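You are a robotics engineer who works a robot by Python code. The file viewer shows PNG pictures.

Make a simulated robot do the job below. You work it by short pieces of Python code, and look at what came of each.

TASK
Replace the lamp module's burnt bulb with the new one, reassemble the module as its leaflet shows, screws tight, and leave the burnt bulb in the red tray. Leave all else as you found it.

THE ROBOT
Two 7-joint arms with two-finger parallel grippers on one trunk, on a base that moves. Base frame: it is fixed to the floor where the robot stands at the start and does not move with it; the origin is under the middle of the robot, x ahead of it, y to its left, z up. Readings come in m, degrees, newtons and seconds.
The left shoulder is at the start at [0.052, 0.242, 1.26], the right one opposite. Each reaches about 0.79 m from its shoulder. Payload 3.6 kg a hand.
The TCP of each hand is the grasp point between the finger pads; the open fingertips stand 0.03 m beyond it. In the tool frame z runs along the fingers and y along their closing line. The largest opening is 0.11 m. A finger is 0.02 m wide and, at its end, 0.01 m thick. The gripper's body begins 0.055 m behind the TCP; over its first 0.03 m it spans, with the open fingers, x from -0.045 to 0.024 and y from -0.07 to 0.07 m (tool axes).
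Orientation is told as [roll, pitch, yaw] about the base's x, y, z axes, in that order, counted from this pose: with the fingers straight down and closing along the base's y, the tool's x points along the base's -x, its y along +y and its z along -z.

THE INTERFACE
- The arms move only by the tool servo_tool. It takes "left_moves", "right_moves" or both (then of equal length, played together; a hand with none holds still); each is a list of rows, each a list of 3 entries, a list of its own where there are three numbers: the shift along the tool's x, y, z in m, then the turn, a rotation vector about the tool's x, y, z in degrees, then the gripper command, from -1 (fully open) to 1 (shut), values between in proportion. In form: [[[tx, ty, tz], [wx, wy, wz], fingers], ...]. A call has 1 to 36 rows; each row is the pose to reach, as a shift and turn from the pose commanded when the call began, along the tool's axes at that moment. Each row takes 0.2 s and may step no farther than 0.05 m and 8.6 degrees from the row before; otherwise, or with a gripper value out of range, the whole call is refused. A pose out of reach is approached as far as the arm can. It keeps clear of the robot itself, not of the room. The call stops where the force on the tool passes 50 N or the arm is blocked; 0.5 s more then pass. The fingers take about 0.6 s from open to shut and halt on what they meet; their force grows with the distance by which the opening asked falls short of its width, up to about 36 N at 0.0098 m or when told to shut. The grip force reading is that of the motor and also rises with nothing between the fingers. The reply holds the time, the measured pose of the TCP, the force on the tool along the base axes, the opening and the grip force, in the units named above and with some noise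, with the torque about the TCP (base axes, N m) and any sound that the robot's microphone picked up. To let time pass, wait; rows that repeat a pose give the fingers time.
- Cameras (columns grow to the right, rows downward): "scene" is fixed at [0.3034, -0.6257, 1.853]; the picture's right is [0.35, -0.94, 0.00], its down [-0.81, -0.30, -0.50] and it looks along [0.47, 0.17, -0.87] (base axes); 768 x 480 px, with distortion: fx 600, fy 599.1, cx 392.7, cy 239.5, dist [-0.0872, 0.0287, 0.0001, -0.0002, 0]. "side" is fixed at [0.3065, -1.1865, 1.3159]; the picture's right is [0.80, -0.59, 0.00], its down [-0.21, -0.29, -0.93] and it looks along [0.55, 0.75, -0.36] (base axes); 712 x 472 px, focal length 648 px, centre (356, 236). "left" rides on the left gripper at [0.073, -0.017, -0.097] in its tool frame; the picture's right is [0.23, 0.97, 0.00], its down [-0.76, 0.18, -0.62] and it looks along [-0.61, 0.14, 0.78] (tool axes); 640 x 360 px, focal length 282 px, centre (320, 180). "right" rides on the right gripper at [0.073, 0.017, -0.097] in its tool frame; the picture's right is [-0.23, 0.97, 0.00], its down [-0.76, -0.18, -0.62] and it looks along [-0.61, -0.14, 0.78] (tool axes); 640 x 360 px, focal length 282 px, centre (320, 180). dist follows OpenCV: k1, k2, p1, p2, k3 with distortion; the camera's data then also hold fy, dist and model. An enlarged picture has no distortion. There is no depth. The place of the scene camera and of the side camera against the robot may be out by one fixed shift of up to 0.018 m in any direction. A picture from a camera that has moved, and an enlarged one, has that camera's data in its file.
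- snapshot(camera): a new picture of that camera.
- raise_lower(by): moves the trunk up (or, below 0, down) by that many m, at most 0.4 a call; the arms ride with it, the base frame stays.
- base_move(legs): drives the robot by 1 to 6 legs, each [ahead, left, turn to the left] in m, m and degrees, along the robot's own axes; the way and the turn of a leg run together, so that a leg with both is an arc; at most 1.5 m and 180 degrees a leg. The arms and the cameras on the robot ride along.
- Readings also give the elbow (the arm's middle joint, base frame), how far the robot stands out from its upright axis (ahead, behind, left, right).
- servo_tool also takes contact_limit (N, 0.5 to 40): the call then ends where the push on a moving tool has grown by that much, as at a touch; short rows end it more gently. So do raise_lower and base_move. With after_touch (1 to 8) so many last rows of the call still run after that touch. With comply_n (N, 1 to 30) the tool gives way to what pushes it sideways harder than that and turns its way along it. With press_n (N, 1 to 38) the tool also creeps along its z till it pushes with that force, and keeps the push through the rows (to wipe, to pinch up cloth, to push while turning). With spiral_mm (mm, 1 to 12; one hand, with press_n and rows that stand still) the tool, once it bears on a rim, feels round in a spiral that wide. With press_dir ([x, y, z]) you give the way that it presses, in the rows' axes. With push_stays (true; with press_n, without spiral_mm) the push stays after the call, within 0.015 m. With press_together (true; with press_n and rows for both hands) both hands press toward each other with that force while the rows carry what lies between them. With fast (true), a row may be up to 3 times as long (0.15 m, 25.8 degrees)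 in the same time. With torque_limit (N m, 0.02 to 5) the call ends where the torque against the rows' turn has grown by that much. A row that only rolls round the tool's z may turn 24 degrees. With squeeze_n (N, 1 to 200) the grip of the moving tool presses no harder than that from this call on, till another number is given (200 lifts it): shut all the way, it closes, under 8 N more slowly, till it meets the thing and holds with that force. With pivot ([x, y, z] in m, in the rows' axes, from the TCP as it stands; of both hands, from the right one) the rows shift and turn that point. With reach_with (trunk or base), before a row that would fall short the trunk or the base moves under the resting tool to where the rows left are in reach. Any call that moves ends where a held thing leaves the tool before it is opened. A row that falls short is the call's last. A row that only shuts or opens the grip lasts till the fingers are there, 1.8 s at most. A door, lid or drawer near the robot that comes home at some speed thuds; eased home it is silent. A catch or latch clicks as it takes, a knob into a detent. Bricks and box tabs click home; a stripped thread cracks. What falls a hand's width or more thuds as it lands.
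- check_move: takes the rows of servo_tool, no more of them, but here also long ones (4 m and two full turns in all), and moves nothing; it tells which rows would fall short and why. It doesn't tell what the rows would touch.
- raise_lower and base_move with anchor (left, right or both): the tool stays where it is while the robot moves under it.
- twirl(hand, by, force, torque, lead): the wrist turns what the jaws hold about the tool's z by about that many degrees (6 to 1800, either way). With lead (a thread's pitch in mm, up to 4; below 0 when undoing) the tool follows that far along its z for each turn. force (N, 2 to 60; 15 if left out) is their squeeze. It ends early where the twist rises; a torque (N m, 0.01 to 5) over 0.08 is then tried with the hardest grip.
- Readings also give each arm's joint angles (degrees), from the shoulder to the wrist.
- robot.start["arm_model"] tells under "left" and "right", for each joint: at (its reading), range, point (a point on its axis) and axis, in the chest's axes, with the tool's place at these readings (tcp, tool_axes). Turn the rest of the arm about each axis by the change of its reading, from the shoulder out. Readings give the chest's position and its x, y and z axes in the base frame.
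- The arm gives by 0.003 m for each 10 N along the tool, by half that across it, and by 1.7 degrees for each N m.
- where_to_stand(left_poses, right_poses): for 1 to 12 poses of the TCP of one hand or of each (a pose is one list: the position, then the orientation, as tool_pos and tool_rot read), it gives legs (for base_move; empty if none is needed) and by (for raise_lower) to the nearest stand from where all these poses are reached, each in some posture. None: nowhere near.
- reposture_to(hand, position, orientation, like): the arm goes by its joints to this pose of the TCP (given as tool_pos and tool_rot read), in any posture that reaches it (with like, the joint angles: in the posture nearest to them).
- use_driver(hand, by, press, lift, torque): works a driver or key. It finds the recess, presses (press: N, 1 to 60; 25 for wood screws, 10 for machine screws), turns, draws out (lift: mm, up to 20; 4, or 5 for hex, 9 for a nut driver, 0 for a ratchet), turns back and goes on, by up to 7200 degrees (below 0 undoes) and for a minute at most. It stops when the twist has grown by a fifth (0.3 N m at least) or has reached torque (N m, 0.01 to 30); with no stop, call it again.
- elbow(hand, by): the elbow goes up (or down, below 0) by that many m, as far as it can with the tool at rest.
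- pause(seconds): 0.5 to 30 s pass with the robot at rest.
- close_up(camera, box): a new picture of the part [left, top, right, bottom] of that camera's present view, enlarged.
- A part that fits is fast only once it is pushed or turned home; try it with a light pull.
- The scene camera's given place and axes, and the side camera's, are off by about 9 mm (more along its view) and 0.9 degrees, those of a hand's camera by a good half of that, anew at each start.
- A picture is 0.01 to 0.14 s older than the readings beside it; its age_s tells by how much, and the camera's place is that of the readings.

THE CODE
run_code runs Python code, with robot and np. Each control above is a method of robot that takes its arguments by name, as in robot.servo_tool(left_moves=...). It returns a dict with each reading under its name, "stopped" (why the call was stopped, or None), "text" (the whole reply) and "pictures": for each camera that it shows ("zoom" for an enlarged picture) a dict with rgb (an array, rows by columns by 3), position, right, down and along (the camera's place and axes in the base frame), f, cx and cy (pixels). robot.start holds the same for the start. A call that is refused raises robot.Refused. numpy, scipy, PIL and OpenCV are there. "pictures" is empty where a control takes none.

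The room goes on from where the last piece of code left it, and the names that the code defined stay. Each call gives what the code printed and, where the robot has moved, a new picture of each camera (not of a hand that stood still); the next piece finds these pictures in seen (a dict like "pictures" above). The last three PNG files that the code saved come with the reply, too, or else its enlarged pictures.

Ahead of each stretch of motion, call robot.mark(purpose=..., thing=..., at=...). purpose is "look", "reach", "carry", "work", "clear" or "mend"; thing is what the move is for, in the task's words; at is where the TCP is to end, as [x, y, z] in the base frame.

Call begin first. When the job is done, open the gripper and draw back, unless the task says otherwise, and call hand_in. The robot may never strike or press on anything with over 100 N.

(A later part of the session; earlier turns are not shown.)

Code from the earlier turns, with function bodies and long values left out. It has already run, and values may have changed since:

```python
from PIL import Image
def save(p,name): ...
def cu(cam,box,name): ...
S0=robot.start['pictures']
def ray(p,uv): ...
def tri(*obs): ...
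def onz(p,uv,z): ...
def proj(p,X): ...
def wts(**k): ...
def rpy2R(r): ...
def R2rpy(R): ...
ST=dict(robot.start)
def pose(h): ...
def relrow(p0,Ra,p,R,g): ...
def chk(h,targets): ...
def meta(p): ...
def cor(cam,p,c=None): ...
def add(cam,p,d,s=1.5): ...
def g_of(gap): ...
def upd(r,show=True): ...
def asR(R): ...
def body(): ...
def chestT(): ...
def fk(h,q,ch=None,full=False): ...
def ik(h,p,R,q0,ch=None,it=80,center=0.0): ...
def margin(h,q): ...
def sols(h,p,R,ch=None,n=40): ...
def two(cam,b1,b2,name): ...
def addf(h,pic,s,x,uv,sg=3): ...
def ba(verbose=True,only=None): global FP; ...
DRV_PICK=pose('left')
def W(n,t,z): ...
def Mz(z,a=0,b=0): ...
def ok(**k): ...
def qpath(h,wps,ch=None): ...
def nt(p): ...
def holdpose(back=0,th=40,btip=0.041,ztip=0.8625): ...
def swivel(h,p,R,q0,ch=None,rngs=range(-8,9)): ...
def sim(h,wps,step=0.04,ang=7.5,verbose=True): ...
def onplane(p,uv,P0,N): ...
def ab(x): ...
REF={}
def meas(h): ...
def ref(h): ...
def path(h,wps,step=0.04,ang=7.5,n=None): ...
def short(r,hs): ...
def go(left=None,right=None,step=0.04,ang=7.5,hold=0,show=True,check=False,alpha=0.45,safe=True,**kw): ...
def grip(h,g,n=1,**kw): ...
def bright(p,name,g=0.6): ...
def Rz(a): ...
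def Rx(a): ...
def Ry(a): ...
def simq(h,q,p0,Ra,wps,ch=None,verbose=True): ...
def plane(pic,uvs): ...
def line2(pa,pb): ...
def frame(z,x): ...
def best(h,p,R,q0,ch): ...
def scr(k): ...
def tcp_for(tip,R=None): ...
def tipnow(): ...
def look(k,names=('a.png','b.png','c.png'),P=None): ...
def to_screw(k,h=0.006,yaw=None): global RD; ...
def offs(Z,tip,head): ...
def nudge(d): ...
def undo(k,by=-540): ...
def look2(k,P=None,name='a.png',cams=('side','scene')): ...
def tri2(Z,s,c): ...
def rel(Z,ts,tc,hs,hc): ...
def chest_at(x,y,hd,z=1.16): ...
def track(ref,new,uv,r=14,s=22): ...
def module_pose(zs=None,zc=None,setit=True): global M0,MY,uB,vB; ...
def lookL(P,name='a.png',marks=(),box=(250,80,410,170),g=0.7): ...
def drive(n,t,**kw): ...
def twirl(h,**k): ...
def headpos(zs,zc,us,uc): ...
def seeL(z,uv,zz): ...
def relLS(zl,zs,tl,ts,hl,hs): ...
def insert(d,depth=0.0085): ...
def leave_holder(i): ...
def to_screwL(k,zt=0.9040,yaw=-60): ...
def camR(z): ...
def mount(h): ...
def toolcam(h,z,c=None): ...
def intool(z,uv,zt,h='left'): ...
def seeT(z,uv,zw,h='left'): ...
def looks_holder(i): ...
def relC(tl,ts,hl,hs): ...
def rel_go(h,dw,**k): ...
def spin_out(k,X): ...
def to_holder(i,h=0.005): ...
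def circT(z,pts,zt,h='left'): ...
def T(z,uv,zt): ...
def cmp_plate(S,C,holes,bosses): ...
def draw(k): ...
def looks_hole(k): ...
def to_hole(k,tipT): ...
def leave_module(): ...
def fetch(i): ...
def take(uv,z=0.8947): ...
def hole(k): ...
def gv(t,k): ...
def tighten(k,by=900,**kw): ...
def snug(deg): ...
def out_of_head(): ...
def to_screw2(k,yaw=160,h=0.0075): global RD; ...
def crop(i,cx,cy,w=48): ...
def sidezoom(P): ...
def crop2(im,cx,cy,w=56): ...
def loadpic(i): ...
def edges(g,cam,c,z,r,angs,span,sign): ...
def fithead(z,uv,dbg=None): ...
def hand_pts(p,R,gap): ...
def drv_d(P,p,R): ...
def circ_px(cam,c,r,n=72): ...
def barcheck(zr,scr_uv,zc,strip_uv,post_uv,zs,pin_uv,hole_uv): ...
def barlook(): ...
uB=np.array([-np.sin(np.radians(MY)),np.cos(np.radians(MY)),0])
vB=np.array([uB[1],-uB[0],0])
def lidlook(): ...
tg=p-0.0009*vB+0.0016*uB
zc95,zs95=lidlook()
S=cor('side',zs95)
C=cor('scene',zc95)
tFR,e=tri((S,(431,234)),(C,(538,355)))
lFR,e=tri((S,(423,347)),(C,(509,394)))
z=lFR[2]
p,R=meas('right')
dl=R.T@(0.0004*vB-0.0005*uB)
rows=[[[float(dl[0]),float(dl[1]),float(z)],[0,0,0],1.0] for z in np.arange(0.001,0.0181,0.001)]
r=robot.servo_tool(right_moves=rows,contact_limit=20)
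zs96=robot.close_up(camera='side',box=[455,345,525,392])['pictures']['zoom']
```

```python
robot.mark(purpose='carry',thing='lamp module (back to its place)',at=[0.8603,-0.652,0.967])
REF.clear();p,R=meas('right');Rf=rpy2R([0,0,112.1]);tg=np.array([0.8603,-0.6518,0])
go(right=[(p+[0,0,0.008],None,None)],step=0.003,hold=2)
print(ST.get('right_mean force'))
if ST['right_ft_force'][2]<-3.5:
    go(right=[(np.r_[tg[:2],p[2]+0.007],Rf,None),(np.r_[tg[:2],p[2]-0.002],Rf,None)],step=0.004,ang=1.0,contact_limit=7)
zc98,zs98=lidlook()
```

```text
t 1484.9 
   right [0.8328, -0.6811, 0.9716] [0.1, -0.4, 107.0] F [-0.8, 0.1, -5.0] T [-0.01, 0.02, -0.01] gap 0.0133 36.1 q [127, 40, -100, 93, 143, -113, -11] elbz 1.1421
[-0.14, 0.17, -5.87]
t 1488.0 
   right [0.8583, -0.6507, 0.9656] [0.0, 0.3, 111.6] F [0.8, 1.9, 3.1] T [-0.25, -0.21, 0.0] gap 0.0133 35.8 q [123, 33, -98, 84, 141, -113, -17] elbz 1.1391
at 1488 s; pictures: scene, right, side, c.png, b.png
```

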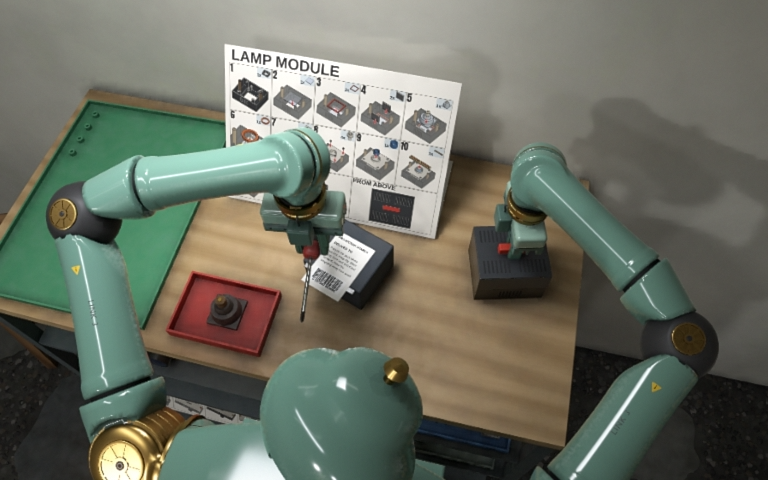

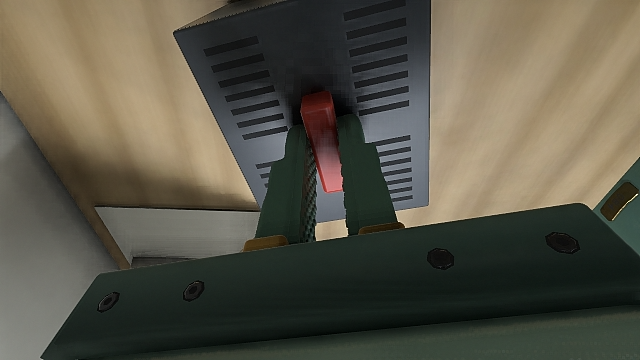

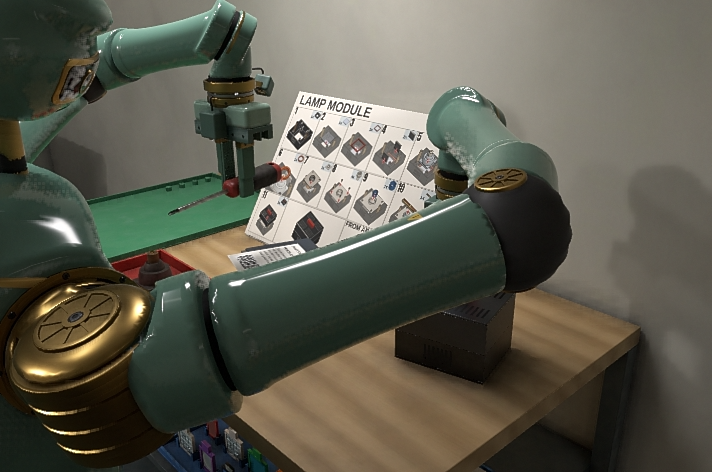

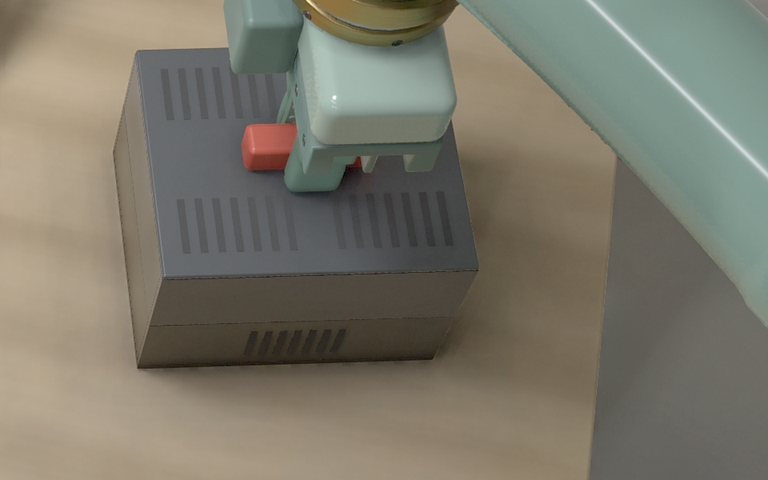

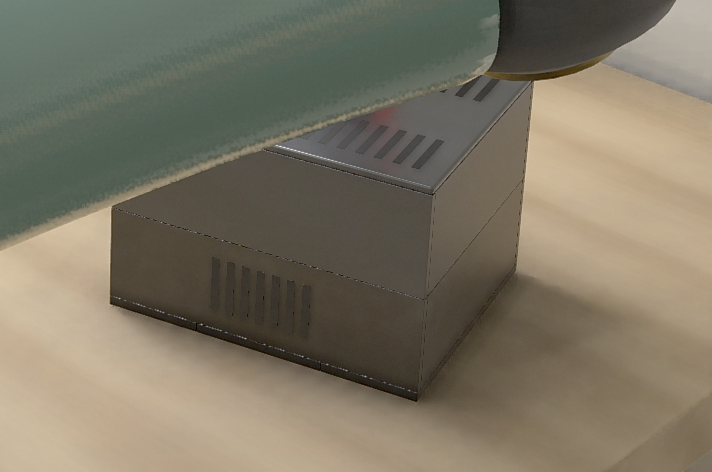

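```python
robot.mark(purpose='clear',thing='lamp module',at=[0.75,-0.73,1.06])
grip('right',g_of(0.04),2)
REF.clear();p,R=meas('right')
wr=[(p+[0,0,0.035],None,None),(p+[-0.02,-0.01,0.07],None,g_of(0.06)),(np.array([0.74,-0.735,1.05]),rpy2R([0,0,100]),-1.0)]
wl=[(np.array([0.685,-0.35,1.05]),rpy2R([0,0,-85]),None),(np.array([0.66,-0.344,1.04]),rpy2R([0,0,-5]),None)]
t=go(left=wl,right=wr,check=True,step=0.02);print(t);sim('left',wl);sim('right',wr)
if 'every row' in t: go(left=wl,right=wr,step=0.02)
zc99=robot.close_up(camera='scene',box=[445,205,585,315])['pictures']['zoom'];bright(zc99,'c.png',0.6)
```

```text
t 1489.2 
   right [0.858, -0.6512, 0.9658] [0.1, 0.3, 111.6] F [-0.6, 1.0, -0.3] T [0.01, -0.03, 0.02] gap 0.04 0.1 q [124, 33, -98, 84, 141, -113, -17] elbz 1.1391
every row is in reach
sim left min elbow [ 0.551 -0.168  1.191] end elbow [ 0.452 -0.189  1.305] margin 0 err 0.0000 q [ 170.   28. -132.  116.  164.  -84.   70.]
sim right min elbow [ 0.578 -0.942  1.146] end elbow [ 0.479 -1.033  1.184] margin 4 err 0.0000 q [ 147.   54. -105.  111.  160. -122.    5.]
t 1494.2 
   left [0.6605, -0.3425, 1.0397] [0.0, 0.1, -5.0] F [-1.1, -0.2, -1.1] T [0.0, -0.01, 0.04] gap 0.0266 36.5 q [153, 36, -110, 115, 158, -100, 89] elbz 1.2452
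   right [0.7421, -0.7382, 1.0483] [-0.1, -0.4, 100.6] F [0.0, 0.0, 0.0] T [-0.01, 0.01, -0.05] gap 0.1082 0.1 q [145, 54, -104, 110, 159, -122, 4] elbz 1.1804
at 1494 s; pictures: scene, right, left, side, c.png
```

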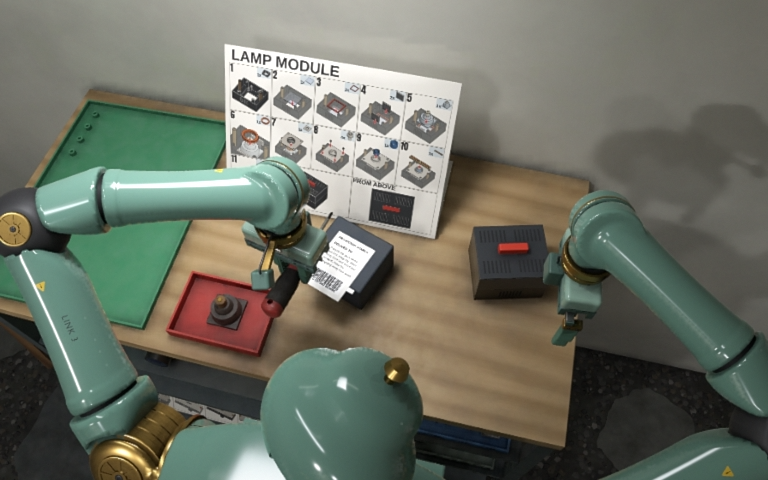

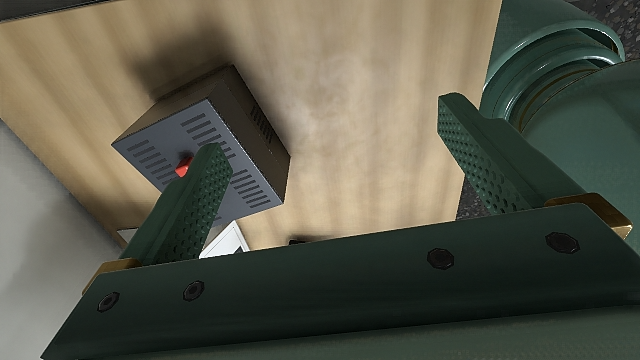

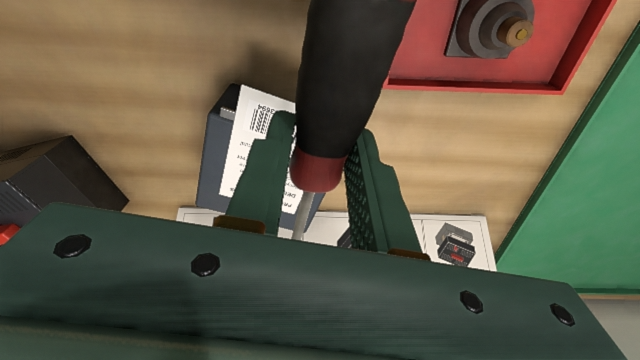

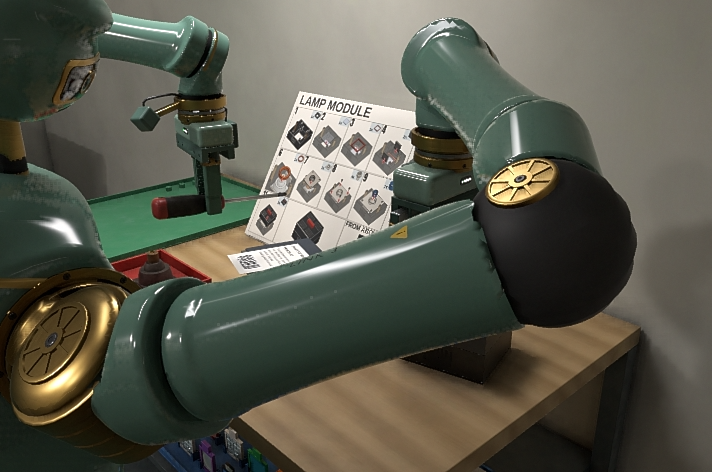

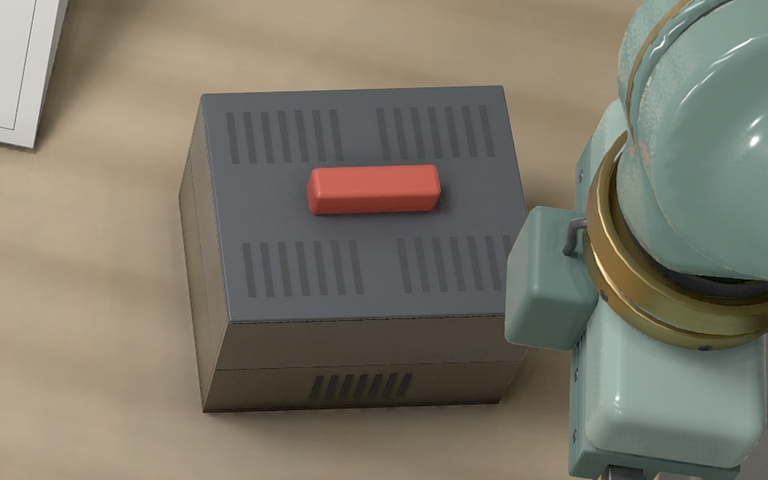

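```python
robot.mark(purpose='carry',thing='screwdriver (back to the mat)',at=list(DRV_PICK[0]))
x,y,h=ST['robot x, y, heading'];d=np.array([0.170,-0.105])-[x,y];c,s=np.cos(np.radians(h)),np.sin(np.radians(h))
r=upd(robot.base_move(legs=[[float(c*d[0]+s*d[1]),float(-s*d[0]+c*d[1]),0.0]]),False);REF.clear();short(r,['left','right']);body()
P0,R0_=DRV_PICK
wl=[(P0+[-0.02,0.005,0.07],R0_,None),(P0+[0,0,0.03],None,None),(P0+[0,0,0.012],None,None)]
sim('left',wl);t=go(left=wl,check=True,step=0.025);print(t)
if 'every row' in t and not r['stopped'] and ST['left_finger_gap']>0.025: go(left=wl,step=0.022)
zs100=robot.close_up(camera='side',box=[60,170,220,270])['pictures']['zoom'];bright(zs100,'b.png',0.7)
```

```text
t 1497.5 
   left [0.5851, 0.0765, 1.0382] [0.1, 0.1, -5.6] F [0.3, 0.4, -1.8] T [0.01, -0.01, 0.02] gap 0.0266 36.2 q [153, 36, -110, 115, 158, -100, 89] elbz 1.2443
   right [0.6639, -0.3174, 1.049] [0.2, -0.8, 99.7] F [0.3, -0.1, 0.5] T [0.01, 0.02, -0.01] gap 0.1082 0.0 q [145, 54, -104, 110, 160, -122, 4] elbz 1.1819
base [0.1774, -0.1078, 6.5] chest [0.2742, -0.0993, 1.0618] [[0.9535, 0.1062, -0.2821], [-0.1107, 0.9939, 0.0002], [0.2804, 0.031, 0.9594]] out [0.535, 0.312, 0.474, 0.55] [-0.175, 0.588]
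sim left min elbow [0.559 0.198 1.172] end elbow [0.559 0.198 1.172] margin 8 err 0.0000 q [ 132.   20. -120.   91.  139.  -83.  100.]
every row is in reach
t 1500.0 
   left [0.7165, 0.0503, 0.8972] [0.0, 0.2, 22.4] F [-0.1, 0.6, -1.3] T [0.01, 0.01, -0.02] gap 0.0266 36.2 q [131, 20, -119, 91, 138, -83, 100] elbz 1.1728
at 1500 s; pictures: scene, right, left, side, b.png
```

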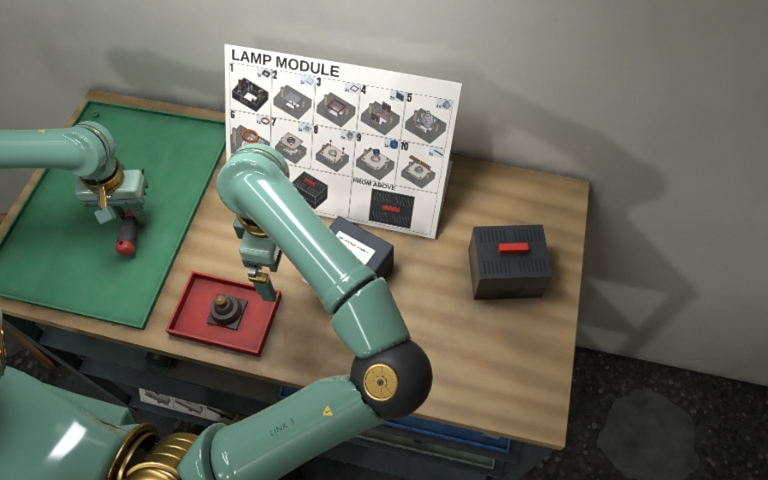

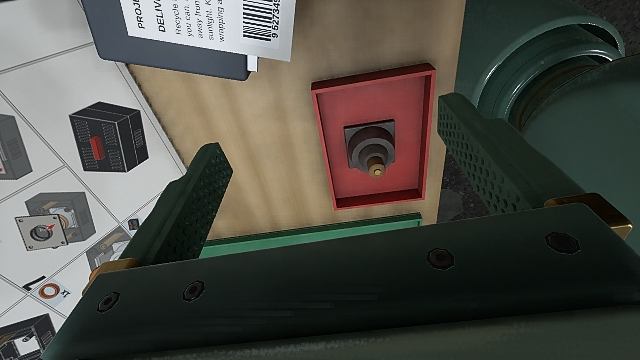

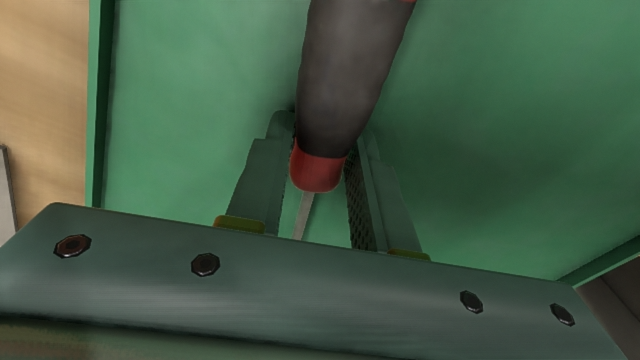

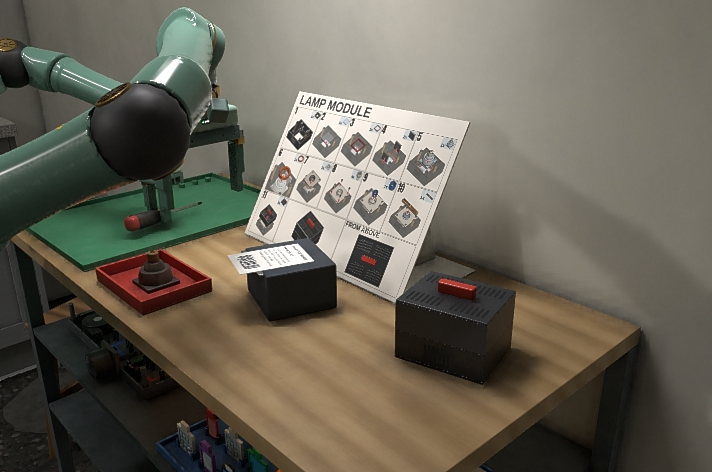

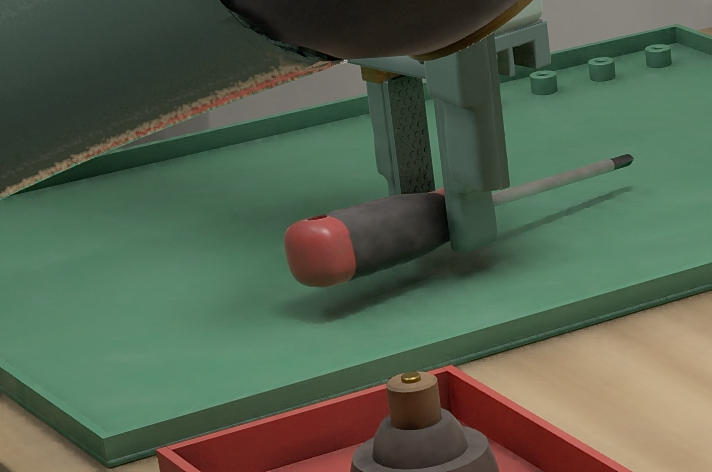

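```python
r=go(left=[(P0+[0,0,-0.004],R0_,None)],step=0.0025,contact_limit=2)
if meas('left')[0][2]<0.888:
    robot.mark(purpose='clear',thing='screwdriver',at=[0.62,0.09,1.02])
    grip('left',g_of(0.05),3)
    REF.clear();p,R=meas('left')
    go(left=[(p+[0,0,0.04],None,None),(p+[-0.03,0.015,0.10],None,g_of(0.08)),(np.array([0.60,0.13,1.03]),None,-1.0)],step=0.025)
now=robot.snapshot(camera='scene')['pictures']['scene']['rgb']
Image.fromarray(np.concatenate([S0['scene']['rgb'],now],0)).save('a.png')
```

```text
t 1502.0 STOP: stopped in row 7 (left hand): the force on the tool changed by as much as was asked; the commanded pose now li
   left [0.7199, 0.0496, 0.8858] [0.0, 0.2, 22.4] F [-0.1, -0.1, 0.6] T [-0.01, 0.01, -0.03] gap 0.0266 35.4 q [130, 20, -120, 90, 137, -82, 100] elbz 1.1666
t 1502.9 
   left [0.7188, 0.0501, 0.885] [0.0, 0.3, 22.4] F [1.4, 0.3, 0.2] T [0.01, 0.0, 0.01] gap 0.0499 0.0 q [130, 20, -120, 90, 137, -82, 100] elbz 1.1666
t 1505.5 
   left [0.5987, 0.1312, 1.0318] [0.0, 0.0, 22.3] F [-0.8, -0.3, -0.4] T [-0.02, -0.04, -0.03] gap 0.1078 0.1 q [152, 43, -113, 114, 156, -104, 111] elbz 1.2206
at 1506 s; pictures: scene, left, side, a.png
```

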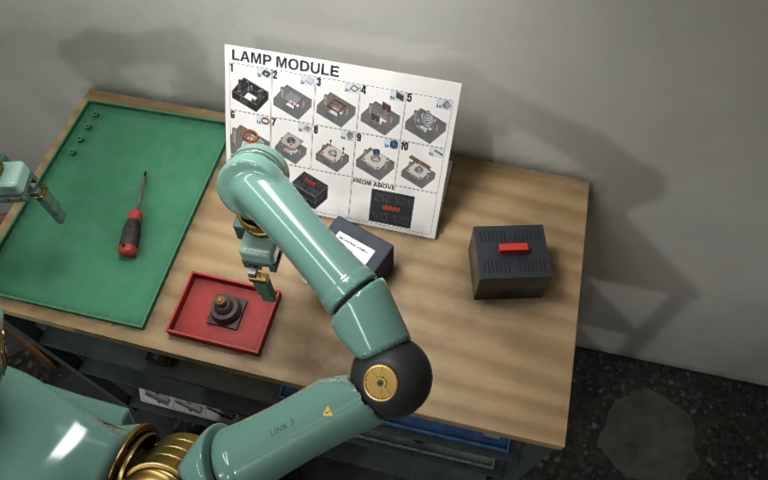

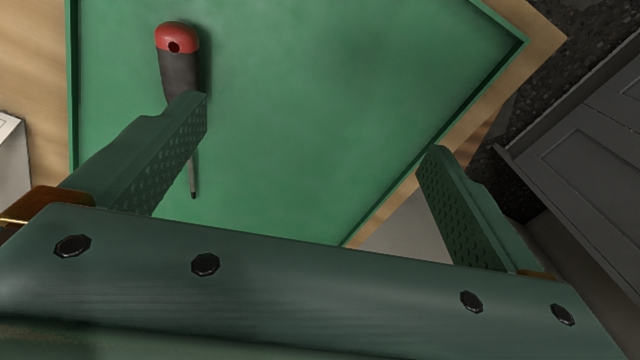

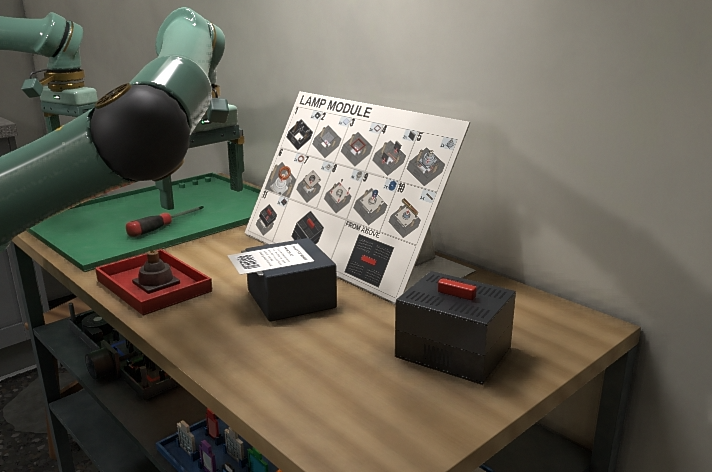

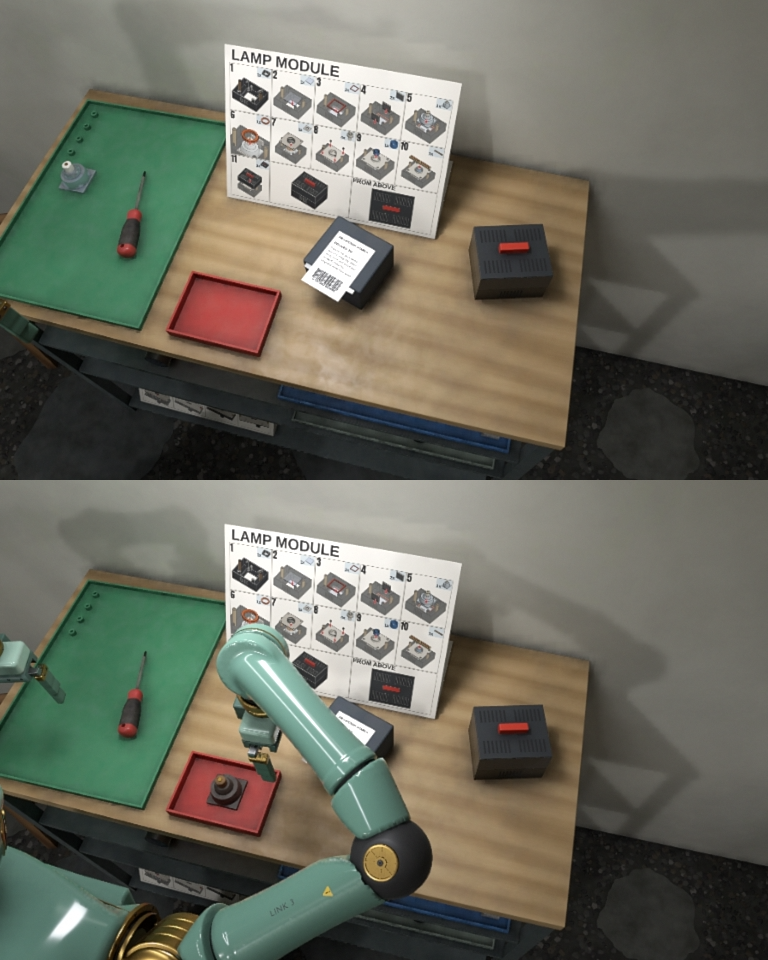

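```python
robot.mark(purpose='clear',thing='table',at=[0.43,0.11,1.03])
r=upd(robot.base_move(legs=[[-0.17,0.0,0.0]]),False);REF.clear();short(r,['left','right'])
now=robot.snapshot(camera='scene')['pictures']['scene']
Image.fromarray(np.concatenate([S0['scene']['rgb'],now['rgb']],0)).save('a.png')
z=robot.close_up(camera='side',box=[375,260,535,395])['pictures']['zoom'];bright(z,'b.png',0.55)
z=robot.close_up(camera='scene',box=[150,255,300,365])['pictures']['zoom'];bright(z,'c.png',0.8)
print('mat corner moved',onz(cor('scene',now),(143,327),0.852)-onz(cor('scene',now),(138,327),0.852))
```

```text
t 1507.2 
   left [0.427, 0.1102, 1.0324] [0.0, 0.1, 22.2] F [-0.3, 0.7, 0.6] T [0.02, -0.03, 0.01] gap 0.1078 0.1 q [152, 43, -113, 114, 156, -104, 111] elbz 1.2249
   right [0.4899, -0.338, 1.0493] [-0.1, -0.7, 99.5] F [0.3, 0.1, -0.2] T [0.0, -0.02, -0.05] gap 0.1082 0.0 q [146, 54, -104, 110, 160, -122, 4] elbz 1.1819
mat corner moved [ 0.0032 -0.0086  0.    ]
at 1507 s; pictures: scene, right, left, side, a.png, b.png, c.png
```

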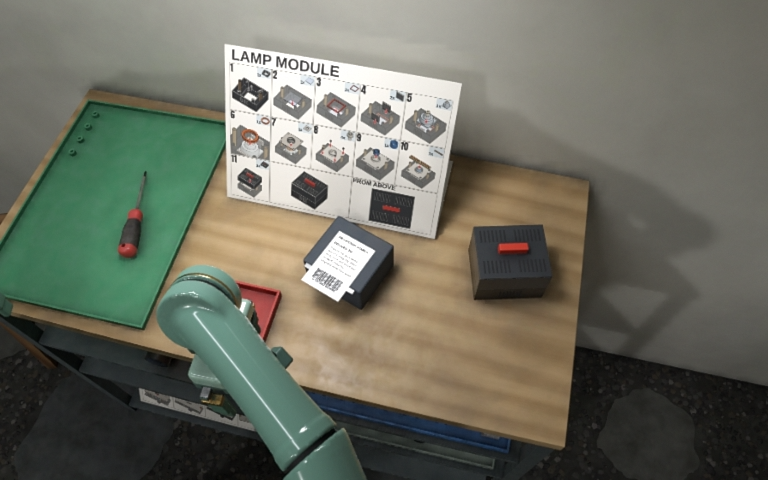

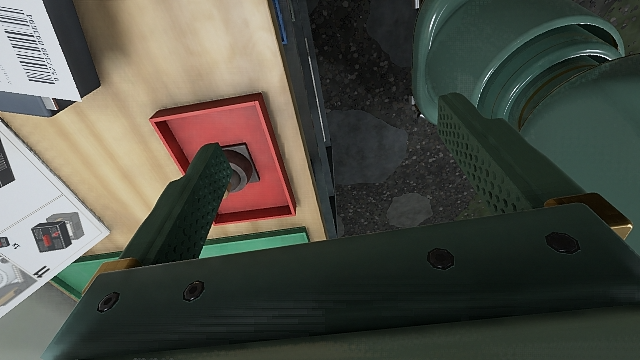

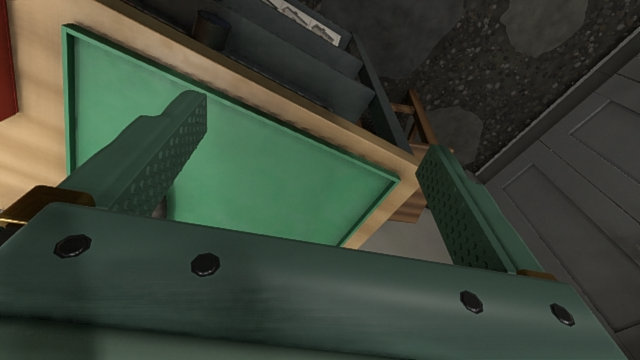

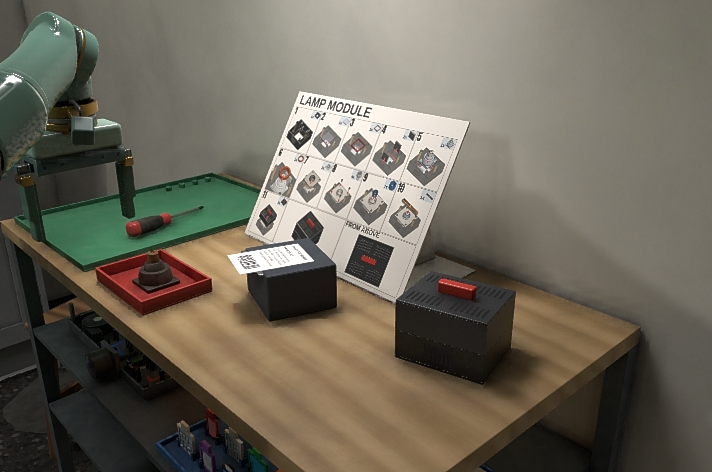

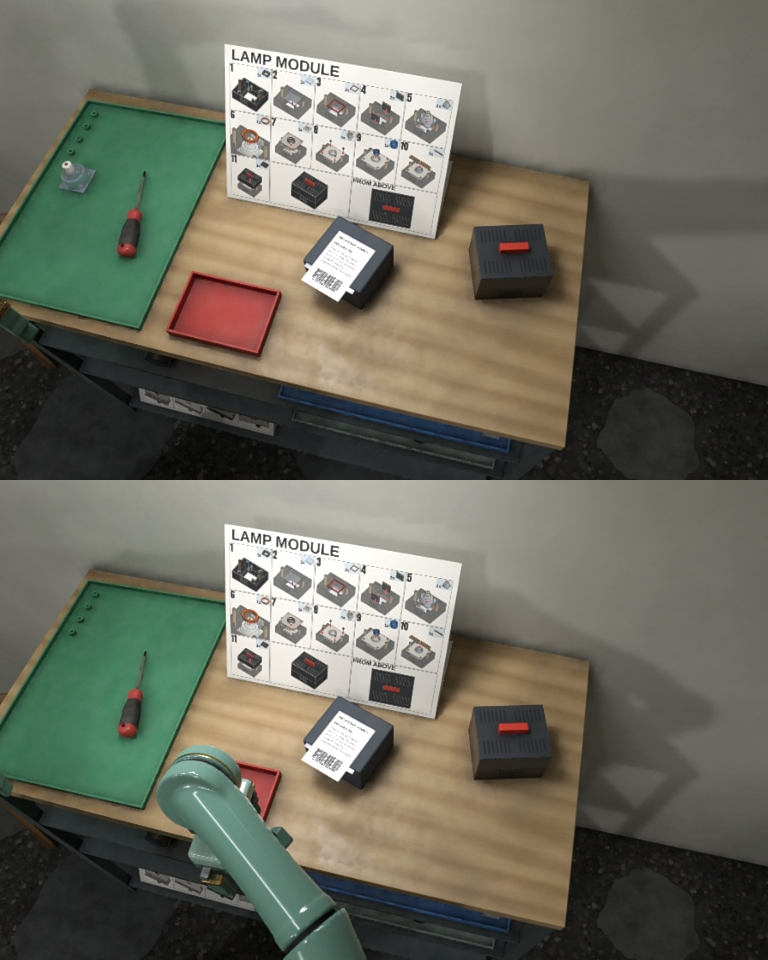

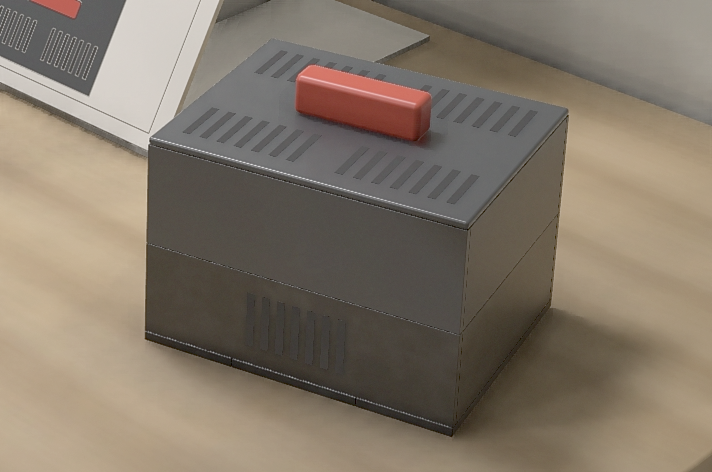

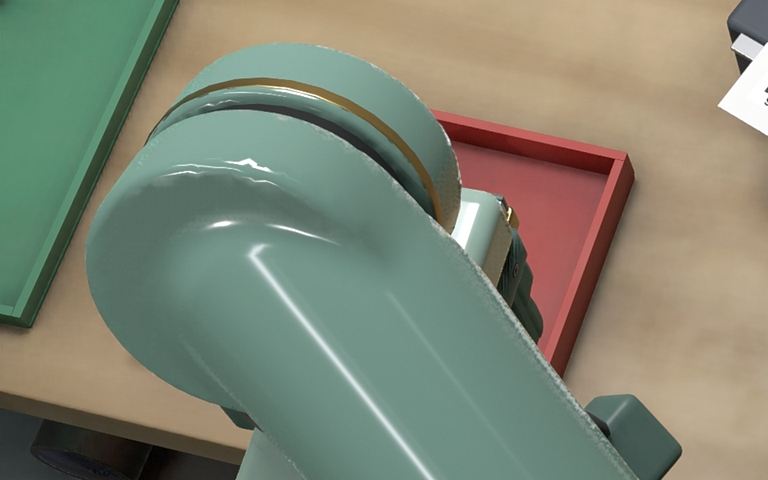

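Request:
hand_in()

```text
Handed in.
```

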